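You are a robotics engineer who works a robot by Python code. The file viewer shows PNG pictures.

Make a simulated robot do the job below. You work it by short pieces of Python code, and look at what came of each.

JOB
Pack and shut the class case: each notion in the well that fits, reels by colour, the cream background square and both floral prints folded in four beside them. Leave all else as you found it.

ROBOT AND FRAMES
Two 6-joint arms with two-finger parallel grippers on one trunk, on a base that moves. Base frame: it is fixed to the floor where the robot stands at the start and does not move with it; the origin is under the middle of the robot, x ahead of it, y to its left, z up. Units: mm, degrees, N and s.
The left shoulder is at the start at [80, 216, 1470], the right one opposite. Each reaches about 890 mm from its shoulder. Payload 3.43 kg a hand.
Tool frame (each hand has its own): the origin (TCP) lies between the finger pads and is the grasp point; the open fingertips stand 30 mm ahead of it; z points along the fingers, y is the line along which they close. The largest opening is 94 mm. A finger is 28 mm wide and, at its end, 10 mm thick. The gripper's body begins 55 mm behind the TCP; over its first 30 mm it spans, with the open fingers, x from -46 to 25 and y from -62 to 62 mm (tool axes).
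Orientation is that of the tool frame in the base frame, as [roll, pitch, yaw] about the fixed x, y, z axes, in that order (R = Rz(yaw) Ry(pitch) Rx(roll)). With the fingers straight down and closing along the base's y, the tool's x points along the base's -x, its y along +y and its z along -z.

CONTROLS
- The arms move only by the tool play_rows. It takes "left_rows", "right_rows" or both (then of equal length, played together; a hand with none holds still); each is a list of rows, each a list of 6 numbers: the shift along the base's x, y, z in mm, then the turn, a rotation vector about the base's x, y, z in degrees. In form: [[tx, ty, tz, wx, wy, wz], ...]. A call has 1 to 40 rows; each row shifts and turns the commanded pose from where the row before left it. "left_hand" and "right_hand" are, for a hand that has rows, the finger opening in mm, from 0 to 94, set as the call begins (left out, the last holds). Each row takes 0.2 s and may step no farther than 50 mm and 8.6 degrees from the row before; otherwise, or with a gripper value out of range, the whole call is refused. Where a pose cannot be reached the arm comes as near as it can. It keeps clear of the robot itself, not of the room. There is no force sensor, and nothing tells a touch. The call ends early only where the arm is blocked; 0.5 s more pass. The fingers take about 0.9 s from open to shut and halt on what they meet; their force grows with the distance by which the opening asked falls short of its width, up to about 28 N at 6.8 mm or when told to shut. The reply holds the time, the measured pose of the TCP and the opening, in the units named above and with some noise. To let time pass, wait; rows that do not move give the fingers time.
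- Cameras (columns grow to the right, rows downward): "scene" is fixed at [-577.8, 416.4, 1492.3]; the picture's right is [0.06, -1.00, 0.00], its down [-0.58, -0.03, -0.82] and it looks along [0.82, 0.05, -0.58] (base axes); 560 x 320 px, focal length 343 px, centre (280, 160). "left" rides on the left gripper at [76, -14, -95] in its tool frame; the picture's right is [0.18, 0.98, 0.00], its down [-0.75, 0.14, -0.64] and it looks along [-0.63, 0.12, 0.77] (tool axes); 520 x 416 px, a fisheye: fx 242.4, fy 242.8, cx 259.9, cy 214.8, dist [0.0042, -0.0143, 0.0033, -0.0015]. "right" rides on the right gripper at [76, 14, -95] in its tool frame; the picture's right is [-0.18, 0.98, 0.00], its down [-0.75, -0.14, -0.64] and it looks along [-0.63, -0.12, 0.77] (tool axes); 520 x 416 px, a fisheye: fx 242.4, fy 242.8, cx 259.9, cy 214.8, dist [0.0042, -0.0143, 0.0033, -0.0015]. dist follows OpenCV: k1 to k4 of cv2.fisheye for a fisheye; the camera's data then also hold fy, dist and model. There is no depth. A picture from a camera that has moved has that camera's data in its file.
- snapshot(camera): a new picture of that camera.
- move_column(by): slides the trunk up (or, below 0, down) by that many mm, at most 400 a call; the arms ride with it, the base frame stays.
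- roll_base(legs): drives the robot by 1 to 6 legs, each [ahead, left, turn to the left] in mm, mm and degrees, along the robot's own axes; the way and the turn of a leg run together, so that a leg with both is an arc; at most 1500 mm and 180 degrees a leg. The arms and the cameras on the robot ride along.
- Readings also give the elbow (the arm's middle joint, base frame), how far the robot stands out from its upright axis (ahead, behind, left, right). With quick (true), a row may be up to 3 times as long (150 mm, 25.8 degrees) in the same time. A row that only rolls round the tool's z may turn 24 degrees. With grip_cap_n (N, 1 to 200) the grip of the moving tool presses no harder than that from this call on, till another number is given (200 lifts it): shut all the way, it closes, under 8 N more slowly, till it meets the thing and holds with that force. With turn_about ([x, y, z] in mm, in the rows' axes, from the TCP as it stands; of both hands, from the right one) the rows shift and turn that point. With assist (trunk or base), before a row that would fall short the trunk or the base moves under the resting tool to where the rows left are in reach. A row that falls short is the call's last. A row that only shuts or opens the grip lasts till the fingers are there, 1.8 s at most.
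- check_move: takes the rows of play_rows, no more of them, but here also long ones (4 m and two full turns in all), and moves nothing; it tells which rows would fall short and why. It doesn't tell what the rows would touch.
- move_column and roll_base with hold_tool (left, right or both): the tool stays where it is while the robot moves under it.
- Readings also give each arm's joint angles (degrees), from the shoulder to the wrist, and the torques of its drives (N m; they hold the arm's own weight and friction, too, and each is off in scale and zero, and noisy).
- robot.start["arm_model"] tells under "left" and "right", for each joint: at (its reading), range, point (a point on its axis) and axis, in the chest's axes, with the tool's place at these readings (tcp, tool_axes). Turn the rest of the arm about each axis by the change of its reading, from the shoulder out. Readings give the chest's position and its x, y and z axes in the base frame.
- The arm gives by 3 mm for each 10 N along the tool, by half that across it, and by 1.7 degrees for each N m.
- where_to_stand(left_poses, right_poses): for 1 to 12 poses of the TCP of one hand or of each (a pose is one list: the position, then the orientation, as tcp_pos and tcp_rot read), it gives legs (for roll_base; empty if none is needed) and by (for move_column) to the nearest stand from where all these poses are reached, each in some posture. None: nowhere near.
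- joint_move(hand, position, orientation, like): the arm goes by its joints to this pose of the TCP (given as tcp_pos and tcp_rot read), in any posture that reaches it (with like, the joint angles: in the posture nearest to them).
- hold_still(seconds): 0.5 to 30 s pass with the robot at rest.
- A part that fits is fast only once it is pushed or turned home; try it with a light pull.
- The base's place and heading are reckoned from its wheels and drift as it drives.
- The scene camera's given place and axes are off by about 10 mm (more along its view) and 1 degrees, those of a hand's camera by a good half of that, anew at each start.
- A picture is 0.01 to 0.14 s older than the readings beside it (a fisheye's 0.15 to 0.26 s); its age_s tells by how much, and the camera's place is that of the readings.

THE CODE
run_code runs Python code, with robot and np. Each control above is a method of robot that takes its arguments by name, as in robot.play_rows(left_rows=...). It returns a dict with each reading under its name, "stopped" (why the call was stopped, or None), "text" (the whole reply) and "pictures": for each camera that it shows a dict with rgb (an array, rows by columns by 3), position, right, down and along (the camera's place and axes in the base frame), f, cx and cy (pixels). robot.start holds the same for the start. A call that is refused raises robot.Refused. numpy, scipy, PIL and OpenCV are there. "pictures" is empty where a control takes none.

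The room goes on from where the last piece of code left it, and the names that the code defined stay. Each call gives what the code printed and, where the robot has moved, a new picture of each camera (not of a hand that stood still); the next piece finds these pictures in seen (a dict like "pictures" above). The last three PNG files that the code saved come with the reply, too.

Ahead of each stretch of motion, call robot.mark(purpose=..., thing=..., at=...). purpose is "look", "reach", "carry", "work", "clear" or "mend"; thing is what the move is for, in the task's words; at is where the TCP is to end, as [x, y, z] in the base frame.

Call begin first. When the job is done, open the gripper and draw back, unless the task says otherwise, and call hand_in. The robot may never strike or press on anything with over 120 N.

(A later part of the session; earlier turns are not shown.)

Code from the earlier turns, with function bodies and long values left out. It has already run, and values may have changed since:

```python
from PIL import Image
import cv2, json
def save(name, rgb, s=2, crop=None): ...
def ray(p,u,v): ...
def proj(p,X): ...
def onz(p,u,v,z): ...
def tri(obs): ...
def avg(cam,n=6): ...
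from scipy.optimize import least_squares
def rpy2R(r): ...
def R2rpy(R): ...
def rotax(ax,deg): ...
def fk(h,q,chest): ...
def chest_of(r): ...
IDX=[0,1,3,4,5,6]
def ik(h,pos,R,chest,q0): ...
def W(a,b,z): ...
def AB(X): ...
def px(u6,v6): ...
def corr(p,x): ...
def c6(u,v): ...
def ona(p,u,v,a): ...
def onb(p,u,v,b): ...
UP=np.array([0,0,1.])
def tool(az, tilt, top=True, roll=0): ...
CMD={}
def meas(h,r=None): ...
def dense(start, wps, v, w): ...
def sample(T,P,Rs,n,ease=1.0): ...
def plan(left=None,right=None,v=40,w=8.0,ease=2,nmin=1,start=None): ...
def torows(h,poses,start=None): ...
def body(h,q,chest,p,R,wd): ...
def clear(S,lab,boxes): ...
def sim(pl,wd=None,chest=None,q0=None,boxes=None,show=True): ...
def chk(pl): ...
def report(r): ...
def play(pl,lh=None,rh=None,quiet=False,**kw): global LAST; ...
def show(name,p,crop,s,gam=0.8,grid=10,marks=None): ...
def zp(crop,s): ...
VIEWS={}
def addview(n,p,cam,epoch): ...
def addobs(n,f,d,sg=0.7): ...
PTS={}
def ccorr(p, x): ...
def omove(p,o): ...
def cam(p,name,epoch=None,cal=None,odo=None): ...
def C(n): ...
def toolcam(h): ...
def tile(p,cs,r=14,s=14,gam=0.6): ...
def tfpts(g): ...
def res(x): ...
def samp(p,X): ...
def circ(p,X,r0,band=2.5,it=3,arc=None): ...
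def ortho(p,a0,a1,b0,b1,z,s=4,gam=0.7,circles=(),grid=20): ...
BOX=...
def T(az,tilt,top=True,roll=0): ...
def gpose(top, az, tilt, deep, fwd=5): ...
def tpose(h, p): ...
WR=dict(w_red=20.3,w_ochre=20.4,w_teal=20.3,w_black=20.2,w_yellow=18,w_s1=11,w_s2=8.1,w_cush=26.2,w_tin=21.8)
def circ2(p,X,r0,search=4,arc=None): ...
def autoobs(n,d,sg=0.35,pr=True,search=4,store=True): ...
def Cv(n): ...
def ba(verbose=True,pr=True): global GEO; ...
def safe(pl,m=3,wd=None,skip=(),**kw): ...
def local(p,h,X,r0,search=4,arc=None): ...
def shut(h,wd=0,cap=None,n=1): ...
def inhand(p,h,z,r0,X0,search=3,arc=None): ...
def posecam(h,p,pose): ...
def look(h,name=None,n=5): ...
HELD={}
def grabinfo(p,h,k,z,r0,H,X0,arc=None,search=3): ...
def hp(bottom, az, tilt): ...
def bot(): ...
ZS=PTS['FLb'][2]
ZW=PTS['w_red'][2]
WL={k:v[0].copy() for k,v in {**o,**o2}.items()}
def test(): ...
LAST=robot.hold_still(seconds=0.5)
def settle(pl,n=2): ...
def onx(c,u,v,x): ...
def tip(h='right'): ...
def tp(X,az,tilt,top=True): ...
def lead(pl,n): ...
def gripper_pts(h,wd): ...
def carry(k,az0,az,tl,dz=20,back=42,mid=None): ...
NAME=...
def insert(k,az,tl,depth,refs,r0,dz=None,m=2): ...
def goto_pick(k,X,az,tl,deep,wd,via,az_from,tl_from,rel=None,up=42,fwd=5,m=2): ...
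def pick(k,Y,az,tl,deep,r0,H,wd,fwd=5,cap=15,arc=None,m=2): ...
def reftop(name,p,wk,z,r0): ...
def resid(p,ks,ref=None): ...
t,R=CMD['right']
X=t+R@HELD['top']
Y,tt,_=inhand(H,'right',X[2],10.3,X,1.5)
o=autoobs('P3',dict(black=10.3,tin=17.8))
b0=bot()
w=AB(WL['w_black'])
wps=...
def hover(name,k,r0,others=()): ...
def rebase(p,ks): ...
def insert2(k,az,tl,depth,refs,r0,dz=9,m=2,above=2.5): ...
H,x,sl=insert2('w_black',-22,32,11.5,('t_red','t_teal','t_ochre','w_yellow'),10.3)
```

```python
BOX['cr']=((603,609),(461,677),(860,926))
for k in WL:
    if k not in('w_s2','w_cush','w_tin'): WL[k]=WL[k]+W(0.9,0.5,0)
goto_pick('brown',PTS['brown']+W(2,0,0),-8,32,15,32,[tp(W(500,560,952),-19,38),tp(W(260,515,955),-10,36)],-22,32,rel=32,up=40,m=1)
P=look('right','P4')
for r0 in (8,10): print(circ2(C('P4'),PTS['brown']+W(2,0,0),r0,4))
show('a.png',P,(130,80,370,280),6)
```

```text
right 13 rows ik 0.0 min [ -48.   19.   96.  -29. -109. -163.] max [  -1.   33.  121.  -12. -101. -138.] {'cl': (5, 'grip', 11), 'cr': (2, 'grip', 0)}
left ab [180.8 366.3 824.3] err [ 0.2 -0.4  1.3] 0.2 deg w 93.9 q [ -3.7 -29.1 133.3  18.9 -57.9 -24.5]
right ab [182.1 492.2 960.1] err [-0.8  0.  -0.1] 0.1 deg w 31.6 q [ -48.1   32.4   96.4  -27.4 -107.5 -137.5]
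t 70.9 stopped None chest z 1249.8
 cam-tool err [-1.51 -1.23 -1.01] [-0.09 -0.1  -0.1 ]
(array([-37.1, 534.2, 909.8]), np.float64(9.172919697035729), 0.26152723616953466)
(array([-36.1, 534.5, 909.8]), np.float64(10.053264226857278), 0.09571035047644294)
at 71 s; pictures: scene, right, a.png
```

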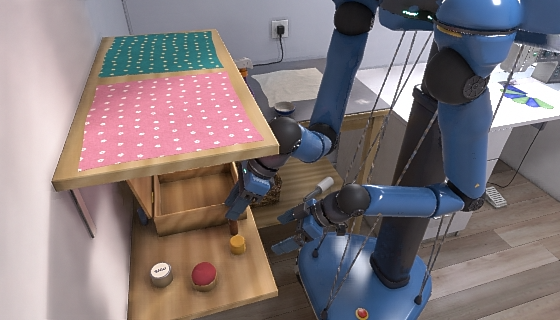

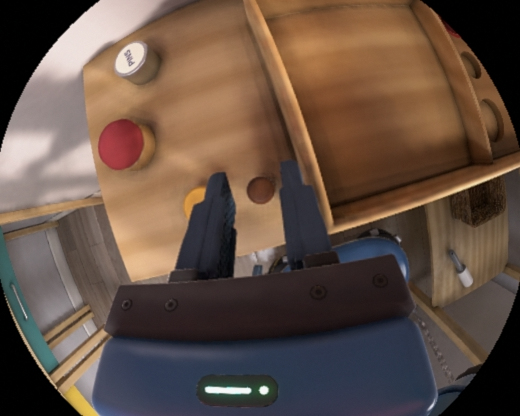

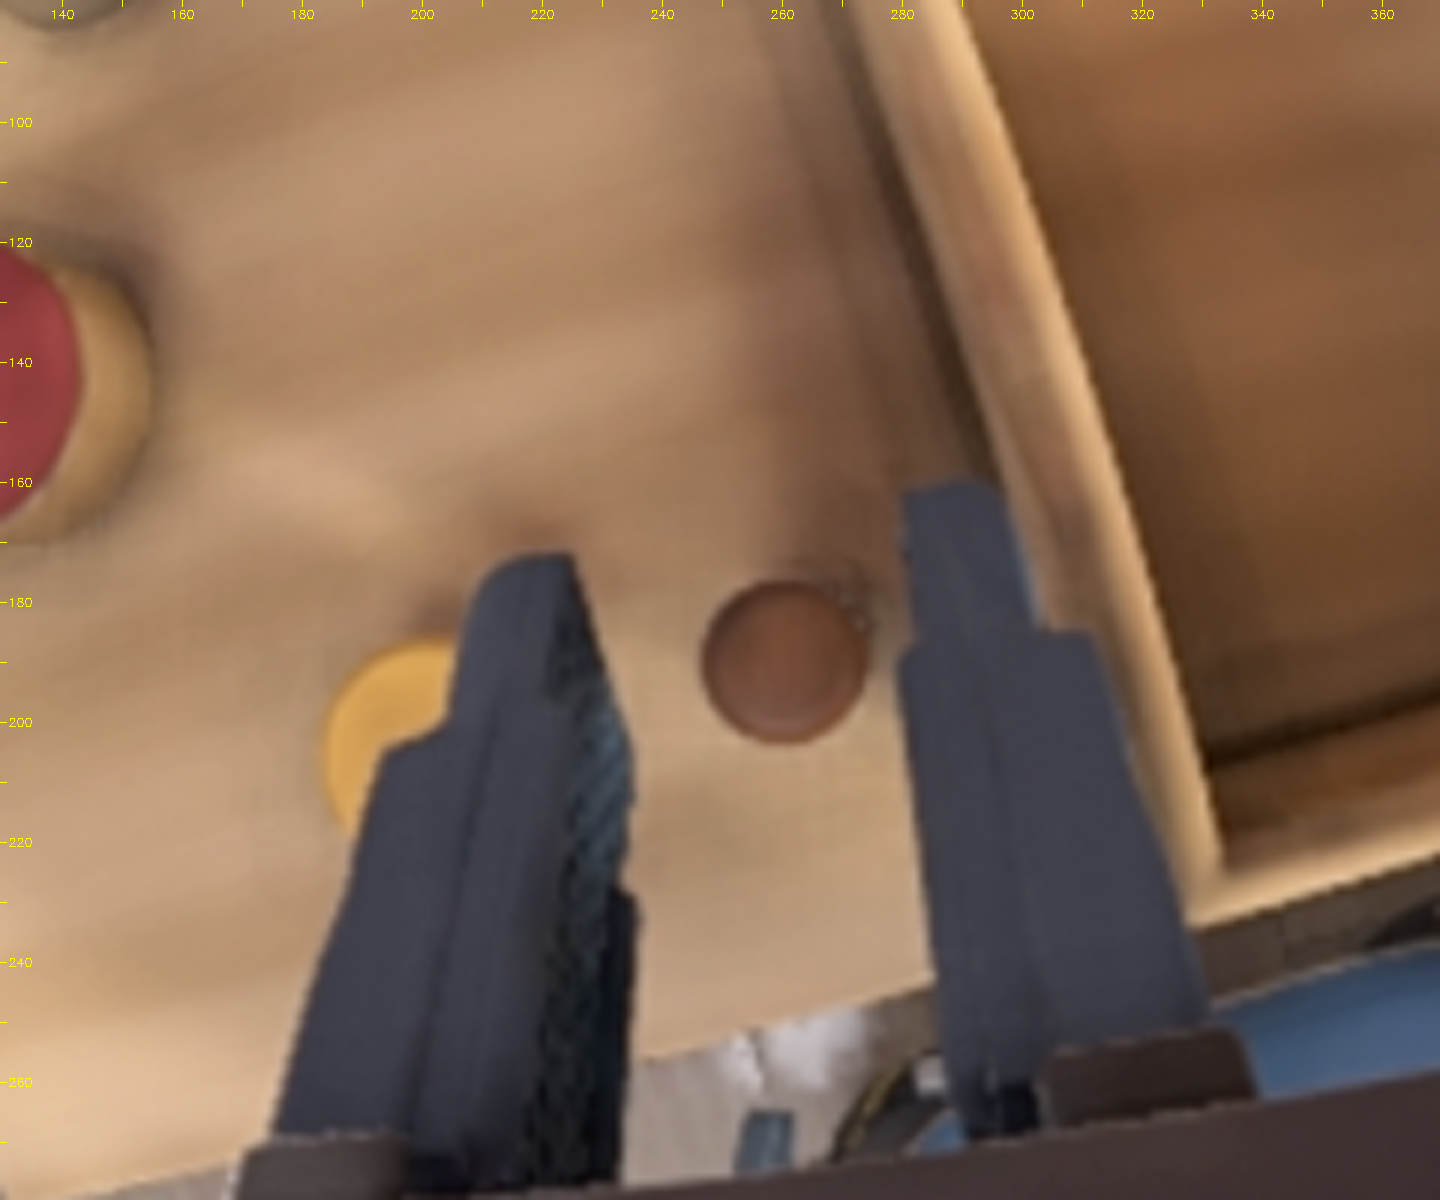

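```python
Y=circ2(C('P4'),PTS['brown']+W(2,0,0),10,4)[0]
G=pick('brown',Y,-8,32,15,10,Y[2]-ZS,20,arc=None)
b0=bot(); w=AB(WL['w_s1'])
wps=[hp(b0+UP*22,-8,33)+(18,),hp(b0+UP*60,-8,37),hp(W(205,505,938),-9,39),hp(W(400,535,936),-15,42),hp(W(w[0]-45,w[1]-38,915),-17,36),hp(W(w[0]-6,w[1]-36,901),-17,32)]
robot.mark(purpose='carry',thing=NAME['brown'],at=list(hp(WL['w_s1']-UP*12,-17,32)[0]))
play(settle(safe(plan(right=wps,v=42,w=6),m=2)))
H,cs=hover('H7','w_s1',10,('w_yellow',))
for k in ('red','teal','black'): reftop('t_'+k,H,'w_'+k,914,10.3)
```

```text
right 5 rows ik 0.0 min [ -48.   30.   93.  -27. -107. -137.] max [ -48.   32.   96.  -27. -102. -135.] {'cf': (10, 'grip', 3), 'cl': (6, 'grip', 4)}
 cam-tool err [-1.18  1.39 -2.4 ] [-0.12 -0.07 -0.06]
 top [183.56 502.32 909.78] r 9.93 q 0.13 in tool [ 2.93 -0.14 14.14]
width 19.8
right 13 rows ik 0.0 min [ -49.   18.   94.  -34. -109. -163.] max [  -8.   32.  123.  -14. -102. -135.] {'cl': (12, 'grip', 0)}
left ab [180.8 366.5 824.2] err [ 0.2 -0.3  1.2] 0.2 deg w 93.9 q [ -3.7 -29.1 133.3  18.9 -57.9 -24.5]
right ab [513.  536.3 962.5] err [-0.4 -0.5  1.9] 0.2 deg w 19.8 q [  -8.2   18.7  120.7  -13.8 -109.4 -163. ]
t 76.9 stopped None chest z 1249.8
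 cam-tool err [-1.83  0.59  0.38] [-0.15  0.05 -0.09]
 top [516.24 546.45 950.13] r 9.99 q 0.10 in tool [ 2.98 -0.09 14.17]
w_s1 [520.81 582.66 881.65] [-1.36  0.24  0.  ] r 11.28 q 0.13
w_yellow [466.77 580.12 881.65] [-1.55  0.12  0.  ] r 18.20 q 0.13
t_red [466.8 637.2 914. ] 10.21 0.08
t_teal [571.9 636.1 914. ] 10.15 0.06
t_black [570.5 581.5 914. ] 10.21 0.06
at 77 s; pictures: scene, right, b.png
```

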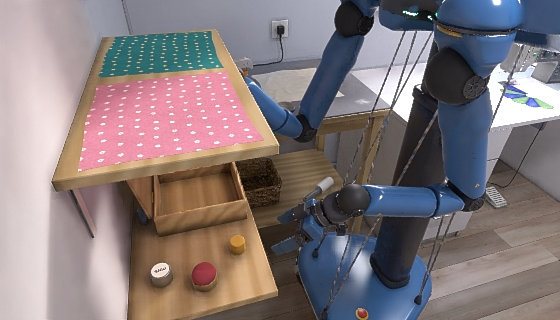

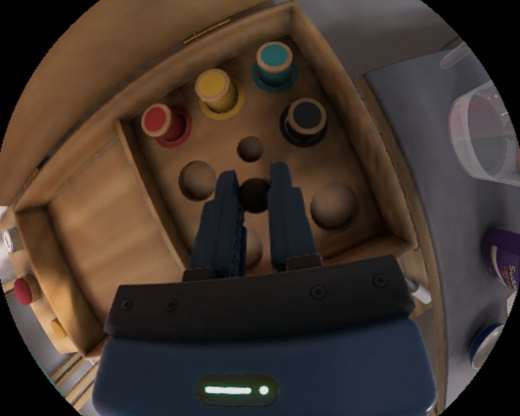

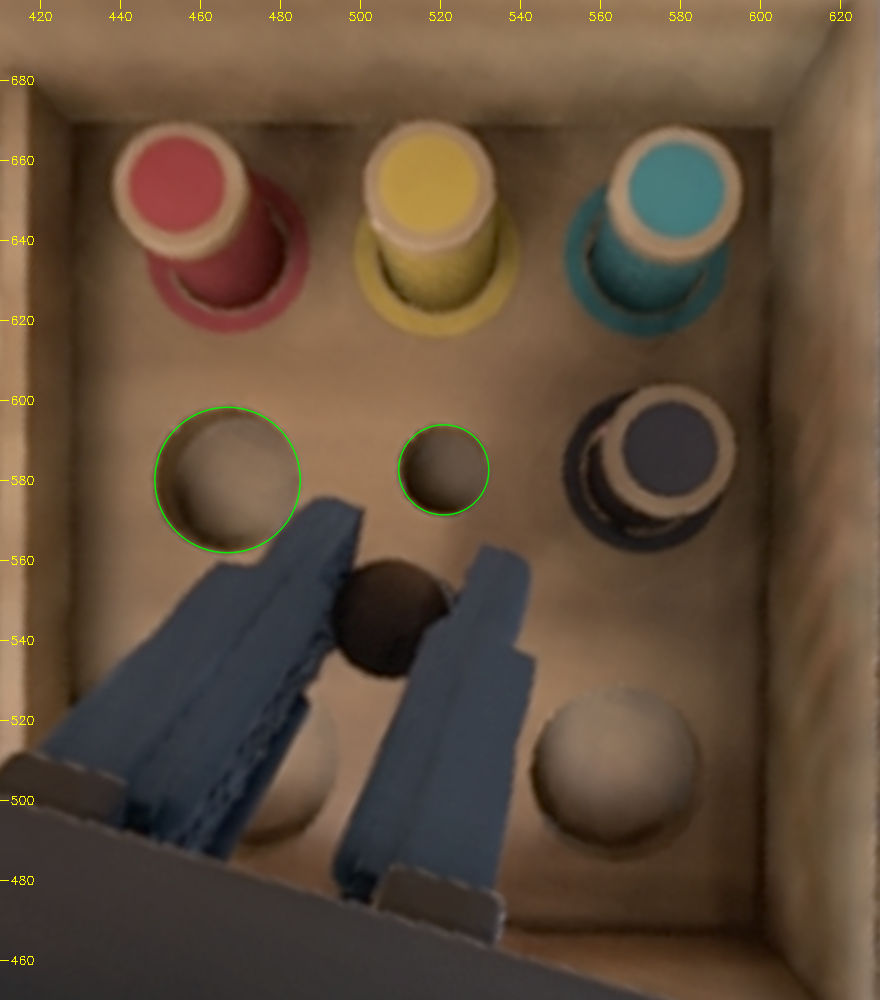

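```python
WL['w_tin']=W(564.5,507,ZW); WL['w_cush']=W(468.5,511.5,ZW); WL['w_s2']=W(524.5,538.3,ZW)
rebase(H,('w_s1','w_yellow','w_tin')); print(AB(WL['w_tin'])); reftop('t_ochre',H,'w_ochre',914,10.3)
H,x,sl=insert2('w_s1',-17,32,11.5,('t_red','t_teal','t_ochre','t_black'),10)
```

```text
[564.3 506.6 881.7]
t_ochre [520.7 639.4 914. ] 11.28 0.28
right 5 rows ik 0.0 min [  -8.   19.  112.  -14. -108. -163.] max [  -7.   22.  119.  -13. -103. -163.] {}
 cam-tool err [-2.63 -0.19 -0.11] [-0.06 -0.02 -0.23]
 n 3 shift [0.44, 0.42] camera higher by 0.3
right 5 rows ik 0.0 min [  -7.   20.  111.  -13. -103. -163.] max [  -7.   21.  112.  -12. -101. -162.] {}
 cam-tool err [-2.31 -0.42 -0.28] [-0.19 -0.   -0.06]
 n 4 shift [0.28, 0.17] camera higher by 0.9
 top [521.18 583.07 919.29] r 9.91 q 0.23 in tool [ 2.91 -0.21 14.13]
 slip [-0.02, -0.07, -0.02] w 19.8
at 80 s; pictures: scene, right
```

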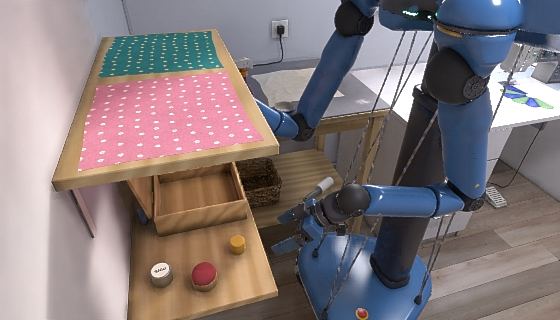

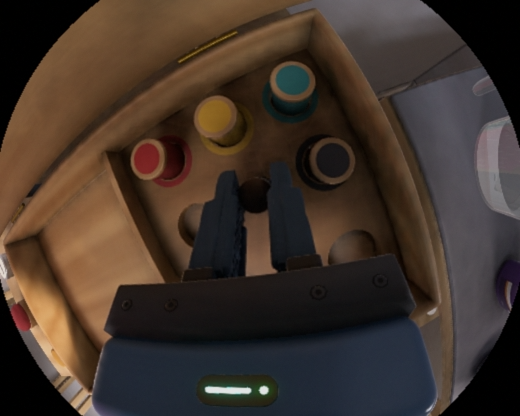

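```python
goto_pick('yellow',PTS['yellow']+W(1.5,0,0),0,28,9.5,48,[tp(W(450,560,952),-15,38),tp(W(210,515,948),-3,34)],-17,32,rel=30,up=40,fwd=6)
P=look('right','P5'); Y,r,q=circ2(C('P5'),PTS['yellow']+W(1.5,0,0),17,4); print(AB(Y),r,q)
G=pick('yellow',Y,0,28,9.5,17,Y[2]-ZS,34,fwd=6) if q<0.2 and abs(r-17)<0.7 else None
show('a.png',P,(130,80,370,280),4)
```

```text
right 13 rows ik 0.0 min [ -49.   20.   86.  -26. -108. -163.] max [  -7.   37.  119.  -13. -102. -140.] {'cl': (14, 'grip', 9)}
left ab [180.7 366.4 824.3] err [ 0.2 -0.4  1.3] 0.2 deg w 93.9 q [ -3.7 -29.1 133.3  18.9 -57.9 -24.5]
right ab [129.7 495.9 948.2] err [-1.5 -0.6  0.4] 0.2 deg w 47.6 q [ -49.5   37.2   86.6  -21.6 -103.6 -139.5]
t 84.5 stopped None chest z 1249.7
 cam-tool err [-0.66 -0.95 -0.27] [ 0.11 -0.03 -0.27]
[130.6 505.6 890.8] 16.84887328170985 0.15623338516565077
right 5 rows ik 0.0 min [ -49.   35.   83.  -21. -103. -140.] max [ -49.   37.   86.  -21.  -98. -138.] {'lower': (14, 'grip', 4)}
 cam-tool err [-1.75 -0.77 -0.19] [ 0.14 -0.04 -0.11]
 top [130.74 505.46 890.84] r 17.11 q 0.18 in tool [-0.99  0.12 18.72]
width 32.8
at 87 s; pictures: scene, right, a.png
```

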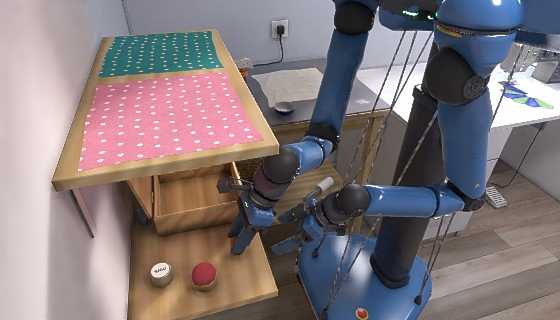

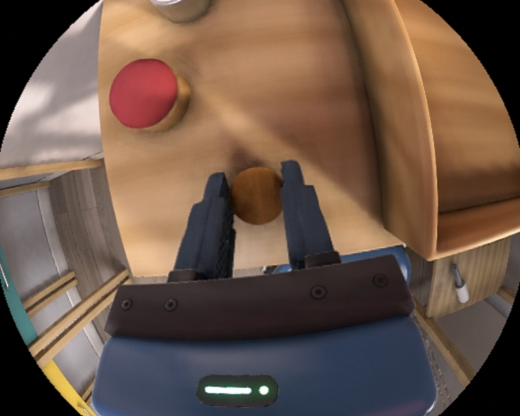

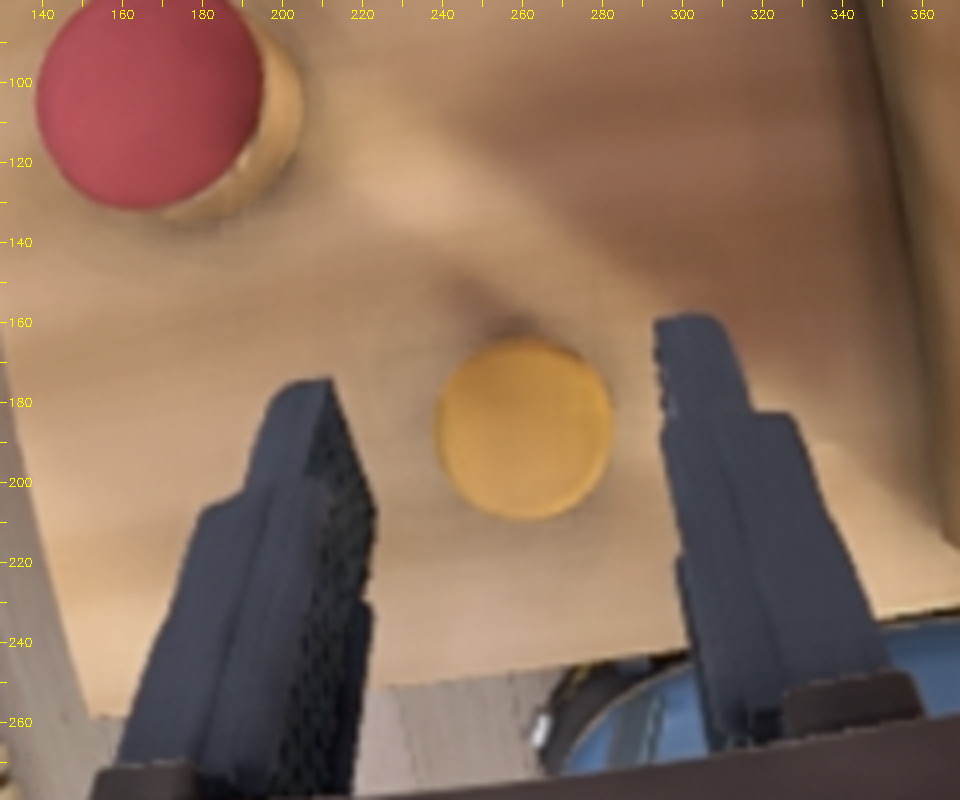

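```python
b0=bot(); w=AB(WL['w_yellow'])
wps=[hp(b0+UP*22,0,29)+(18,),hp(b0+UP*60+W(12,0,0),-1,35),hp(W(185,507,938),-3,38),hp(W(370,530,936),-8,40),hp(W(w[0]-30,w[1]-42,917),-10,34),hp(W(w[0]-2,w[1]-41,898),-10,28)]
robot.mark(purpose='carry',thing=NAME['yellow'],at=list(hp(WL['w_yellow']-UP*11,-10,28)[0]))
play(settle(safe(plan(right=wps,v=42,w=6),m=2)))
H,cs=hover('H8','w_yellow',17,('w_tin',))
for k in ('red','teal','black'): reftop('t_'+k,H,'w_'+k,914,10.3)
reftop('t_brown',H,'w_s1',918,10)
```

```text
right 13 rows ik 0.0 min [ -50.   18.   84.  -30. -111. -164.] max [ -13.   35.  122.  -11.  -99. -138.] {}
left ab [180.7 366.3 824.3] err [ 0.1 -0.5  1.3] 0.2 deg w 93.9 q [ -3.7 -29.1 133.3  18.9 -57.9 -24.5]
right ab [462.3 529.5 945. ] err [-1.  -1.8 -0.2] 0.3 deg w 32.8 q [ -13.    18.5  118.6  -11.  -110.4 -163.6]
t 90.4 stopped None chest z 1249.7
 cam-tool err [-0.95 -1.85  0.01] [0.18 0.13 0.17]
 top [464.74 538.88 928.19] r 16.95 q 0.26 in tool [-1.2   0.14 18.6 ]
w_yellow [465.98 580.37 881.65] [-0.79  0.25  0.  ] r 18.06 q 0.12
w_tin [563.68 506.14 881.69] [-0.67 -0.46  0.  ] r 22.07 q 0.12
t_red [466.4 637.4 914. ] 10.2 0.06
t_teal [571.7 636.2 914. ] 10.2 0.05
t_black [570.2 581.6 914. ] 10.27 0.05
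t_brown [518.7 581.2 918. ] 10.6 0.38
at 90 s; pictures: scene, right, b.png
```

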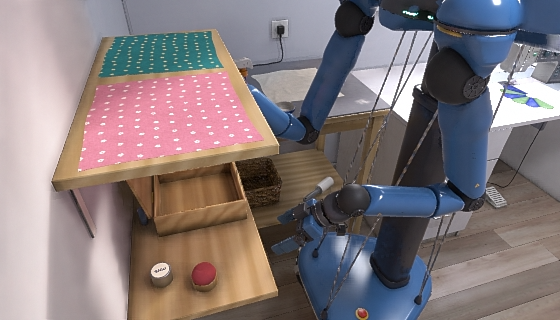

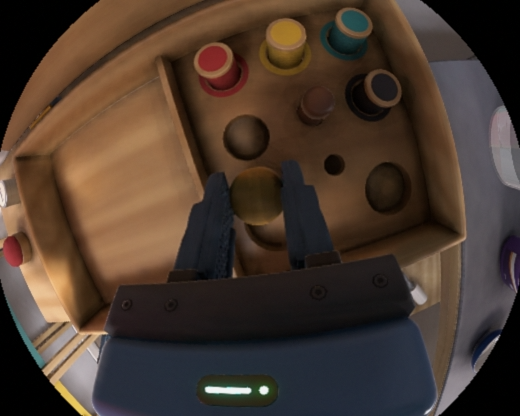

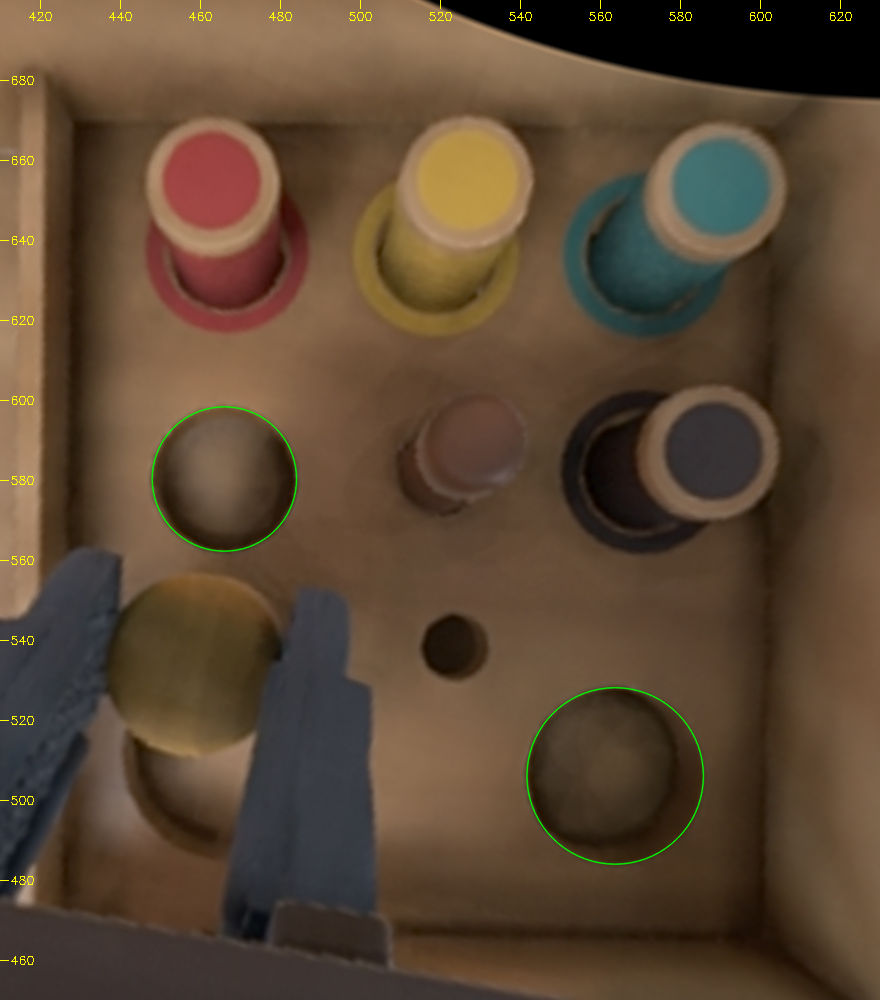

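```python
rebase(H,('w_yellow','w_tin','w_s2')); BOX['div']=((420,428.5),(461,674),(860,900)); BOX['block']=((428,602),(467,670),(860,881.5))
H,x,sl=insert2('w_yellow',-10,28,10.5,('t_red','t_teal','t_black','w_tin'),17)
```

```text
right 5 rows ik 0.0 min [ -13.   19.  109.  -11. -110. -164.] max [ -12.   23.  117.  -10. -105. -164.] {'div': (11, 'grip', 3)}
 cam-tool err [-2.13  0.42 -1.1 ] [0.18 0.29 0.11]
 n 4 shift [0.02, -0.05] camera higher by 0.4
right 4 rows ik 0.0 min [ -12.   21.  108.  -10. -105. -164.] max [ -12.   22.  109.  -10. -103. -163.] {'div': (9, 'grip', 2), 'block': (4, 'grip', 3)}
 cam-tool err [-0.41  0.16 -0.37] [0.09 0.28 0.17]
 n 4 shift [-0.67, -0.15] camera higher by 1.0
 top [466.46 580.21 901.34] r 17.32 q 0.25 in tool [-1.01  0.59 18.7 ]
 slip [-0.03, 0.47, -0.02] w 32.8
at 93 s; pictures: scene, right
```

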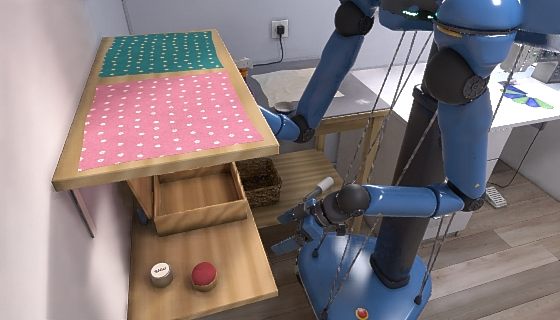

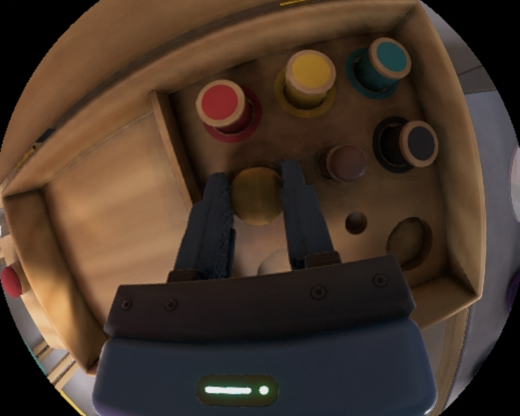

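```python
BOX['cr']=((601.5,608),(461,677),(860,926)); BOX['cf']=((219,608),(460,467),(860,926))
def gripper_pts(h,wd):
    pts=[]
    for sy in (-1,1):
        for z,th in [(30,8),(25,10),(18,10),(10,10),(3,10)]+[(z,14) for z in (0,-4,-8,-12,-16,-20,-27,-35,-45,-55)]:
            for x in (-13.4,13.4):
                for y in (wd/2,wd/2+th): pts.append([x,sy*y,z,0])
    Y=max(48,wd/2+15)
    for x in (-46,-30,-10,25):
        for y in (-Y,-26,0,26,Y):
            for z in (-55,-70,-85): pts.append([x,y,z,0])
    for x in (-35,30):
        for y in (-52,0,52): pts+= [[x,y,-120,0],[x,y,-100,0]]
    s=-1 if h=='left' else 1
    pts+=[[82,14*s,-102,20],[60,14*s,-125,16],[0,0,-135,36],[0,0,-170,38]]
    return np.array(pts,float)
# pincushion size from earlier views
P4c=C('P4'); P5c=C('P5'); G5=cam(G,'right')
show('a.png',G,(95,45,205,145),10); show('b.png',VIEWS['P3'][0],(140,135,230,215),10)
cp,cR=chest_of(LAST)
for dz in (0,60):
  ch=(cp+UP*dz,cR); print('trunk',dz)
  for n,top,az,tl,dp,fw,wd in [('tin',W(98,675.5,894),28,24,9,4,54),('cush',W(66,589,884),25,24,9,4,66),
     ('wtin',WL['w_tin']+UP*23,-16,24,9,4,45),('wtin hover',WL['w_tin']+W(-45,0,60),-16,24,9,4,41),('wcush',W(468,511.3,ZW+16),-2,24,8,4,56),('wcush hover',W(468,511.3,ZW+45),-2,24,8,4,52)]:
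    p,R=gpose(top,az,tl,dp,fw); q,e=ik('right',p,R,ch,[-20,20,0,80,-20,-80,-150]); S,lab=body('right',q,ch,p,R,wd)
    print(n,q[IDX].round(),round(e,1),{k:v for k,v in clear(S,lab,BOX).items() if v[0]<25})
```

```text
trunk 0
tin [ -36.   71.   12.   -4.  -60. -171.] 2.8 {'lower': (19, 'grip'), 'wall': (16, 'grip')}
cush [ -44.   52.   51.   -7.  -80. -162.] 0.0 {'lower': (9, 'grip')}
wtin [   0.   14.  123.   -7. -113. -169.] 0.0 {'cf': (5, 'grip'), 'cr': (3, 'grip'), 'block': (9, 'grip')}
wtin hover [  -6.   16.  124.  -10. -115. -164.] 18.3 {'cf': (22, 'grip')}
wcush [ -11.   14.  121.   -5. -111. -170.] 0.0 {'lower': (24, 'grip'), 'cf': (15, 'grip'), 'div': (1, 'grip'), 'block': (3, 'grip')}
wcush hover [ -11.   17.  123.   -6. -115. -171.] 4.6 {'div': (14, 'grip')}
trunk 60
tin [ -36.   66.   12.   -4.  -54. -171.] 16.7 {'lower': (19, 'grip'), 'upper': (20, 'fore'), 'wall': (16, 'grip')}
cush [ -44.   51.   41.   -8.  -70. -160.] 0.0 {'lower': (9, 'grip')}
wtin [   0.    8.  117.   -6. -102. -167.] 0.0 {'cf': (5, 'grip'), 'cr': (3, 'grip'), 'block': (9, 'grip')}
wtin hover [  -7.   12.  121.   -9. -109. -163.] 0.0 {'upper': (16, 'ball'), 'cf': (22, 'grip')}
wcush [ -11.    9.  115.   -5. -101. -169.] 0.0 {'lower': (24, 'grip'), 'cf': (15, 'grip'), 'div': (1, 'grip'), 'block': (3, 'grip')}
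wcush hover [ -11.   11.  118.   -5. -106. -170.] 0.0 {'div': (14, 'grip')}
at 93 s; pictures: a.png, b.png
```

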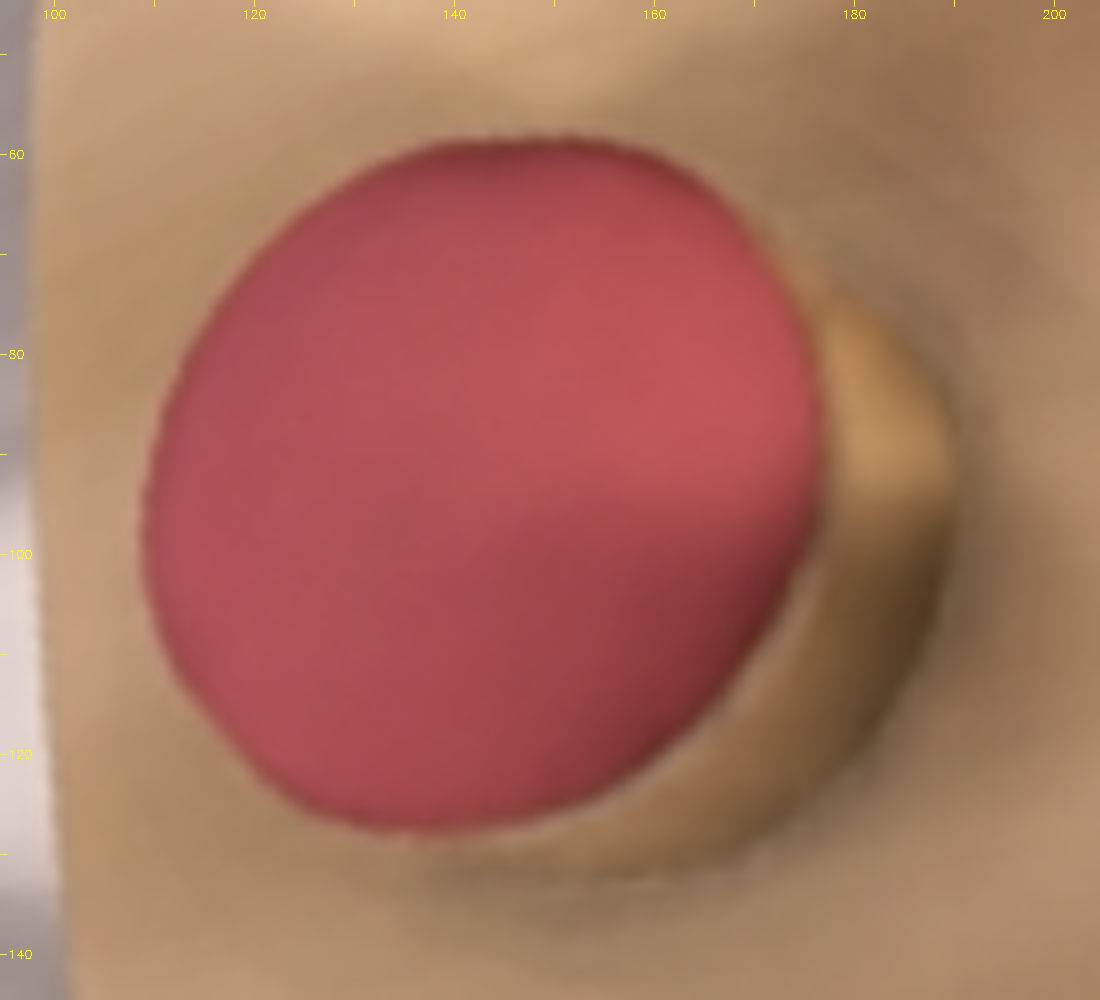

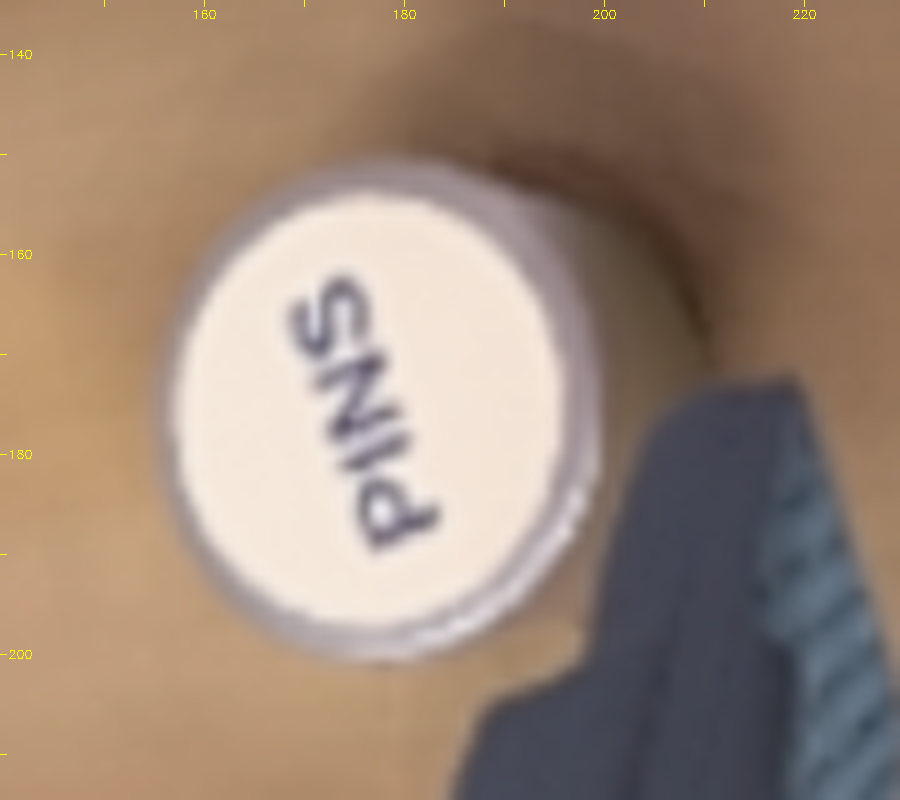

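```python
goto_pick('tin',W(98,675.5,894),22,27,9,54,[tp(W(400,580,950),-6,38),tp(W(190,630,948),14,38)],-10,28,rel=40,up=30,fwd=4,m=1)
P=look('right','P6'); Y,r,q=circ2(C('P6'),W(98,675.5,894),17.9,4); print(AB(Y),r,q, circ2(C('P6'),Y,20.6,1)[1:])
# local map of the well block with a free shift per view
MAP={k:WL[k].copy() for k in ('w_red','w_ochre','w_teal','w_black','w_yellow','w_s1','w_s2','w_cush','w_tin','t_red','t_teal','t_black')}
for k in ('w_red','w_ochre','w_teal','w_black','w_s1','w_cush'): MAP[k]=PTS[k]+W(5,-0.3,0)
use={'R2':[k for k in MAP if k[0]=='w'],'H1':['w_red','w_ochre','w_teal','w_black','w_s1','w_s2','w_tin'],'H2':['w_ochre','w_teal','w_black','w_s1'],'H4':['w_ochre','w_teal','w_black','t_red'],'H5':['w_teal','t_red'],
     'H6':['w_black','w_s1','w_yellow','t_red','t_teal'],'H7':['w_s1','w_yellow','w_tin','t_red','t_teal','t_black'],'H8':['w_yellow','w_tin','w_s2','t_red','t_teal','t_black']}
mo=[]
for n,ks in use.items():
    for k in ks:
        X,r,q=circ2(C(n),MAP[k]+(W(-4,0,0) if n=='R2' else W(-1,0,0)),WR[k],4.5)
        if q<0.25 and abs(r-WR[k])<0.6: mo.append((n,k,proj(C(n),X)))
        else: print('skip',n,k,round(r,1),round(q,2))
ks=list(MAP); vs=list(use); CV={n:C(n) for n in vs}
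def res(x):
    P_=x[:3*len(ks)].reshape(-1,3); V=x[3*len(ks):].reshape(-1,6)
    r=[(proj(ccorr(CV[n],V[vs.index(n)]),P_[ks.index(k)])-u)/0.2 for n,k,u in mo]
    r+=[(V/np.array([.15,.15,.15,1.3,1.3,1.3])).ravel(),(P_[:9,2]-P_[:9,2].mean())/0.1,(P_[9:,2]-P_[9:,2].mean())/0.2]
    return np.concatenate(r)
s=least_squares(res,np.r_[np.concatenate([MAP[k] for k in ks]),np.zeros(6*len(vs))],loss='soft_l1')
for i,k in enumerate(ks): MAP[k]=s.x[3*i:3*i+3]; print(k,AB(MAP[k]))
print(np.abs(s.fun[:2*len(mo)]).mean()*0.2)
```

```text
right 13 rows ik 0.0 min [ -37.   22.   33.  -16. -105. -164.] max [ -12.   64.  115.   -7.  -71. -161.] {'cl': (14, 'grip', 7), 'div': (6, 'grip', 0), 'block': (9, 'grip', 0)}
left ab [180.7 366.4 824.2] err [ 0.2 -0.4  1.2] 0.1 deg w 93.9 q [ -3.7 -29.1 133.3  18.9 -57.8 -24.5]
right ab [100.2 667.5 940.7] err [-1.4  1.  -1. ] 0.2 deg w 53.8 q [ -37.2   64.7   31.3   -7.2  -70.2 -164. ]
t 97.8 stopped None chest z 1249.6
 cam-tool err [-1.06  0.49 -0.74] [-0.16 -0.04 -0.09]
[ 97.4 674.9 894. ] 17.811114556856058 0.10924347804802714 (np.float64(20.72836095700049), 0.13704668477642734)
w_red [464.4 638.9 877.7]
w_ochre [517.6 638.6 877.7]
w_teal [570.8 638.2 877.7]
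w_black [570.5 583.  877.7]
w_yellow [464.1 580.9 877.6]
w_s1 [519.3 583.4 877.6]
w_s2 [523.  538.3 877.7]
w_cush [465.6 510.6 877.7]
w_tin [563.9 505.8 877.7]
t_red [464.6 638.7 911.4]
t_teal [571.3 637.7 911.4]
t_black [569.9 582.3 911.4]
0.03257594606357621
at 98 s; pictures: scene, right
```

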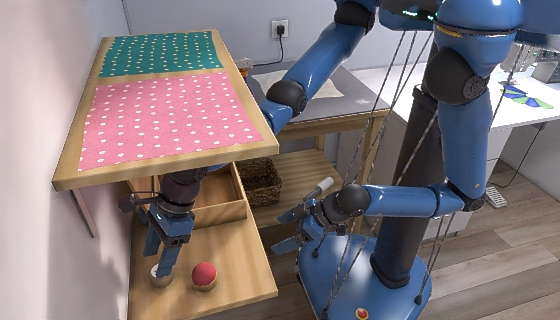

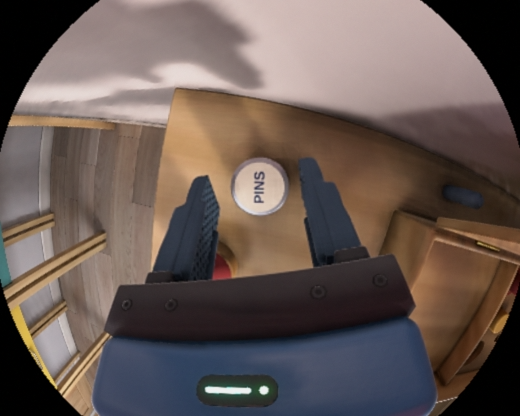

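```python
G=pick('tin',Y,22,27,10,17.9,33.4,41,fwd=4)
for k in MAP: WL[k]=MAP[k].copy()
for k in WR:
    if k[0]=='w' : WR[k]=WR[k]*1.012
b0=bot(); w=AB(WL['w_tin'])
wps=[hp(b0+UP*20+W(2,-2,0),22,29)+(18,),hp(W(125,655,905),18,38),hp(W(175,625,937),12,44),hp(W(400,530,937),-8,42),hp(W(485,512,925),-15,36),hp(W(w[0]-18,w[1]+2,903),-16,30),hp(W(w[0],w[1],893),-16,27)+(14,),hp(W(w[0],w[1],884.5),-16,27)+(8,)]
robot.mark(purpose='carry',thing=NAME['tin'],at=list(hp(WL['w_tin']-UP*8,-16,27)[0]))
play(settle(safe(plan(right=wps,v=42,w=6),m=2)))
H=look('right','H9'); t,R=CMD['right']; X=t+R@HELD['top']; inhand(H,'right',X[2],17.9,X,1.5)
x=resid(H,('t_red','t_teal','t_black','w_s2'))
for k in ('t_red','t_teal','t_black','w_s2'): 
    X,r,q=circ2(C('H9'),WL[k],WR[k]); print(k,AB(X-WL[k]),round(r,2),round(q,2))
Image.fromarray(ortho(C('H9'),410,630,450,700,877.7,circles=[(WL['w_tin'],22.3),(WL['w_s2'],8.2),(WL['w_cush'],26.5)],s=4)).save('b.png')
```

```text
right 4 rows ik 0.0 min [ -37.   64.   25.   -7.  -70. -164.] max [ -37.   65.   32.   -7.  -64. -163.] {}
 cam-tool err [-0.57 -1.33 -0.02] [-0.21 -0.13 -0.15]
 top [ 97.24 674.77 894.  ] r 17.81 q 0.09 in tool [ 0.9  -0.23 19.24]
width 42.1
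right 19 rows ik 0.0 min [ -38.   13.   29.  -22. -113. -169.] max [   0.   63.  130.   -7.  -66. -158.] {'cf': (9, 'grip', 18), 'cr': (4, 'grip', 16)}
left ab [180.9 366.4 824.3] err [ 0.3 -0.3  1.3] 0.3 deg w 93.9 q [ -3.7 -29.1 133.3  18.9 -57.9 -24.5]
right ab [561.5 494.1 934.5] err [-0.  -2.4 -0.1] 0.2 deg w 42.1 q [  -0.1   12.7  125.6   -7.8 -112.  -168.9]
t 105.3 stopped None chest z 1249.7
 cam-tool err [-0.76 -0.41 -0.55] [-0.03 -0.13 -0.04]
 top [562.29 504.29 917.9 ] r 17.94 q 0.34 in tool [-0.76 -1.34 18.39]
 n 4 shift [0.85, 0.64] camera higher by 0.3
t_red [1.1 0.7 0. ] 10.35 0.08
t_teal [1.  0.2 0. ] 10.31 0.07
t_black [1.  0.4 0. ] 10.35 0.04
w_s2 [0.7 0.7 0. ] 8.45 0.1
at 105 s; pictures: scene, right, b.png
```

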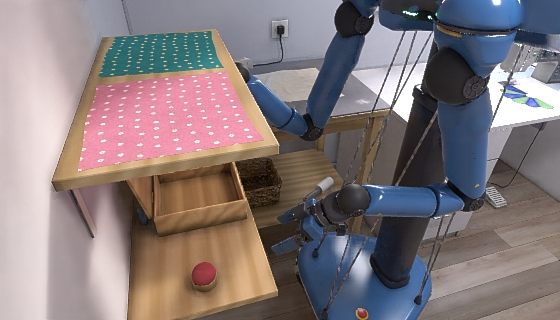

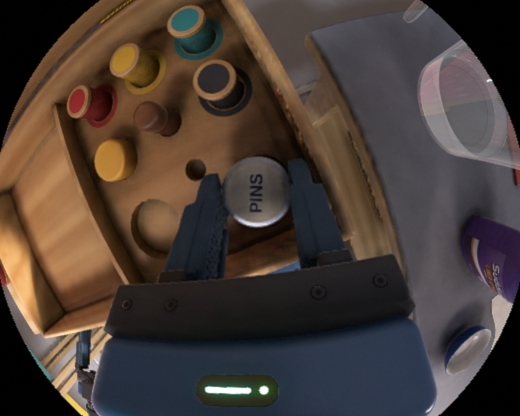

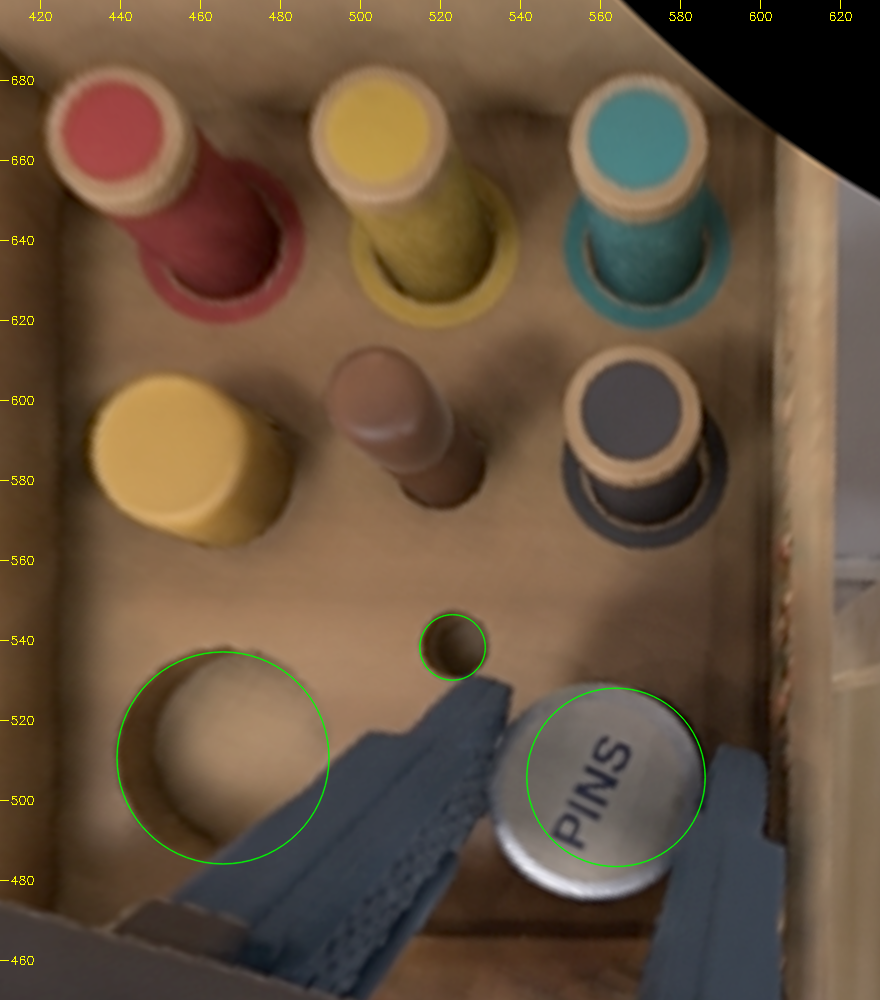

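```python
def pair(p1,p2,crop,s=8,name='a.png',gam=0.7):
    ims=[]
    for p in (p1,p2):
        im=p['rgb'][crop[1]:crop[3],crop[0]:crop[2]].astype(float); im=(255*(im/im.max())**gam).astype(np.uint8)
        ims.append(cv2.resize(im,None,fx=s,fy=s,interpolation=cv2.INTER_CUBIC))
    for im in ims:
        for x in range(0,im.shape[1],10*s): cv2.line(im,(x,0),(x,im.shape[0]),(0,255,0),1)
        for y in range(0,im.shape[0],10*s): cv2.line(im,(0,y),(im.shape[1],y),(0,255,0),1)
    Image.fromarray(np.hstack(ims)).save(name)
pair(G,H,(215,145,305,235))
```

```text
at 105 s; pictures: a.png
```

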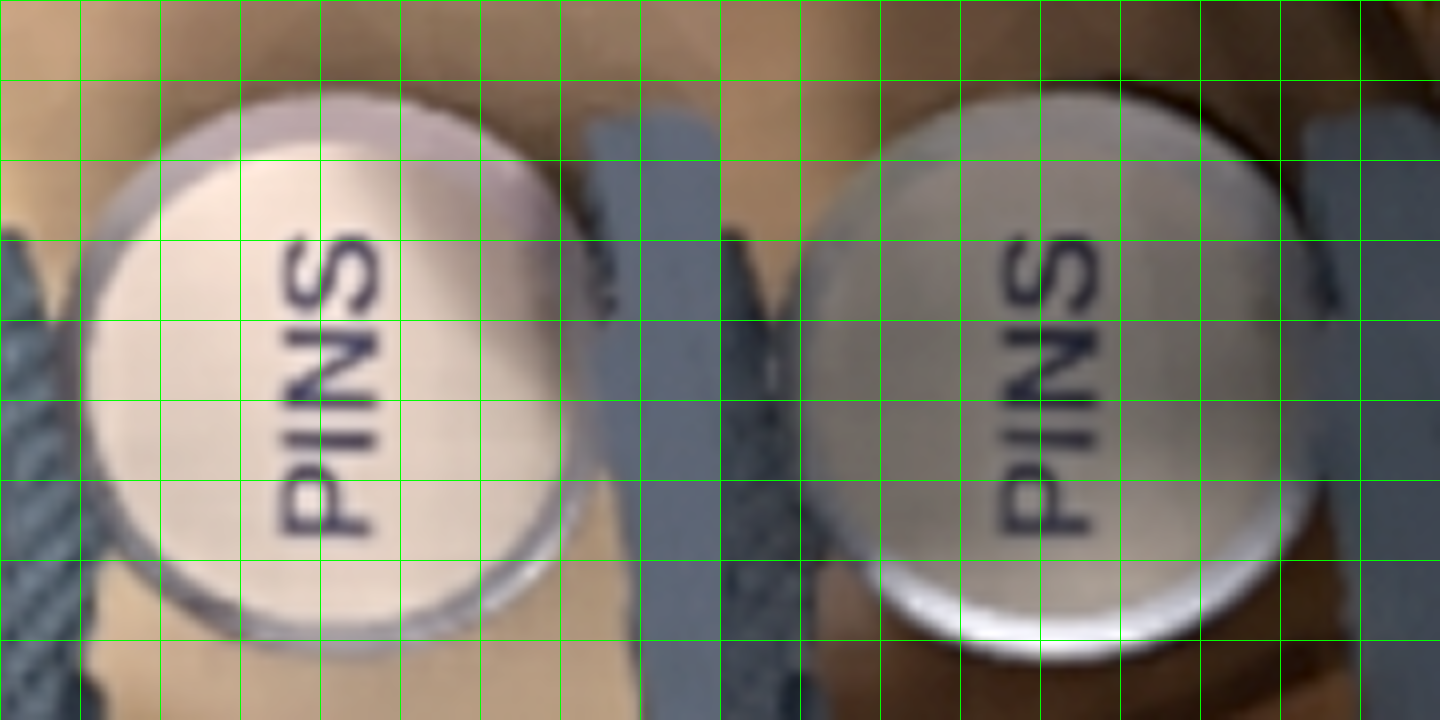

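```python
BOX['cr']=((603,609),(461,677),(860,926))
tg=WL['w_tin']+W(0.75,0.55,0)
play(settle(safe(plan(right=[hp(tg+UP*4.5,-16,27),hp(tg-UP*7.5,-16,27)],v=4.5,ease=1),m=1)))
H=look('right'); x=resid(H,('t_teal','t_black','w_s2','t_red')); pair(G,H,(215,145,305,235))
```

```text
right 5 rows ik 0.0 min [   0.   11.  124.   -8. -112. -169.] max [   0.   13.  125.   -7. -109. -169.] {'cf': (3, 'grip', 4), 'cr': (4, 'grip', 3), 'block': (6, 'grip', 4)}
left ab [180.8 366.5 824.3] err [ 0.2 -0.3  1.3] 0.3 deg w 93.9 q [ -3.7 -29.1 133.3  18.9 -57.9 -24.5]
right ab [560.9 496.1 919.8] err [-1.3 -1.  -0.5] 0.2 deg w 42.1 q [   0.    11.2  124.4   -7.7 -109.4 -168.5]
t 106.8 stopped None chest z 1249.7
 cam-tool err [-0.45 -0.74 -0.93] [-0.01 -0.13 -0.04]
 n 4 shift [0.83, 0.19] camera higher by -0.2
at 107 s; pictures: scene, right, a.png
```

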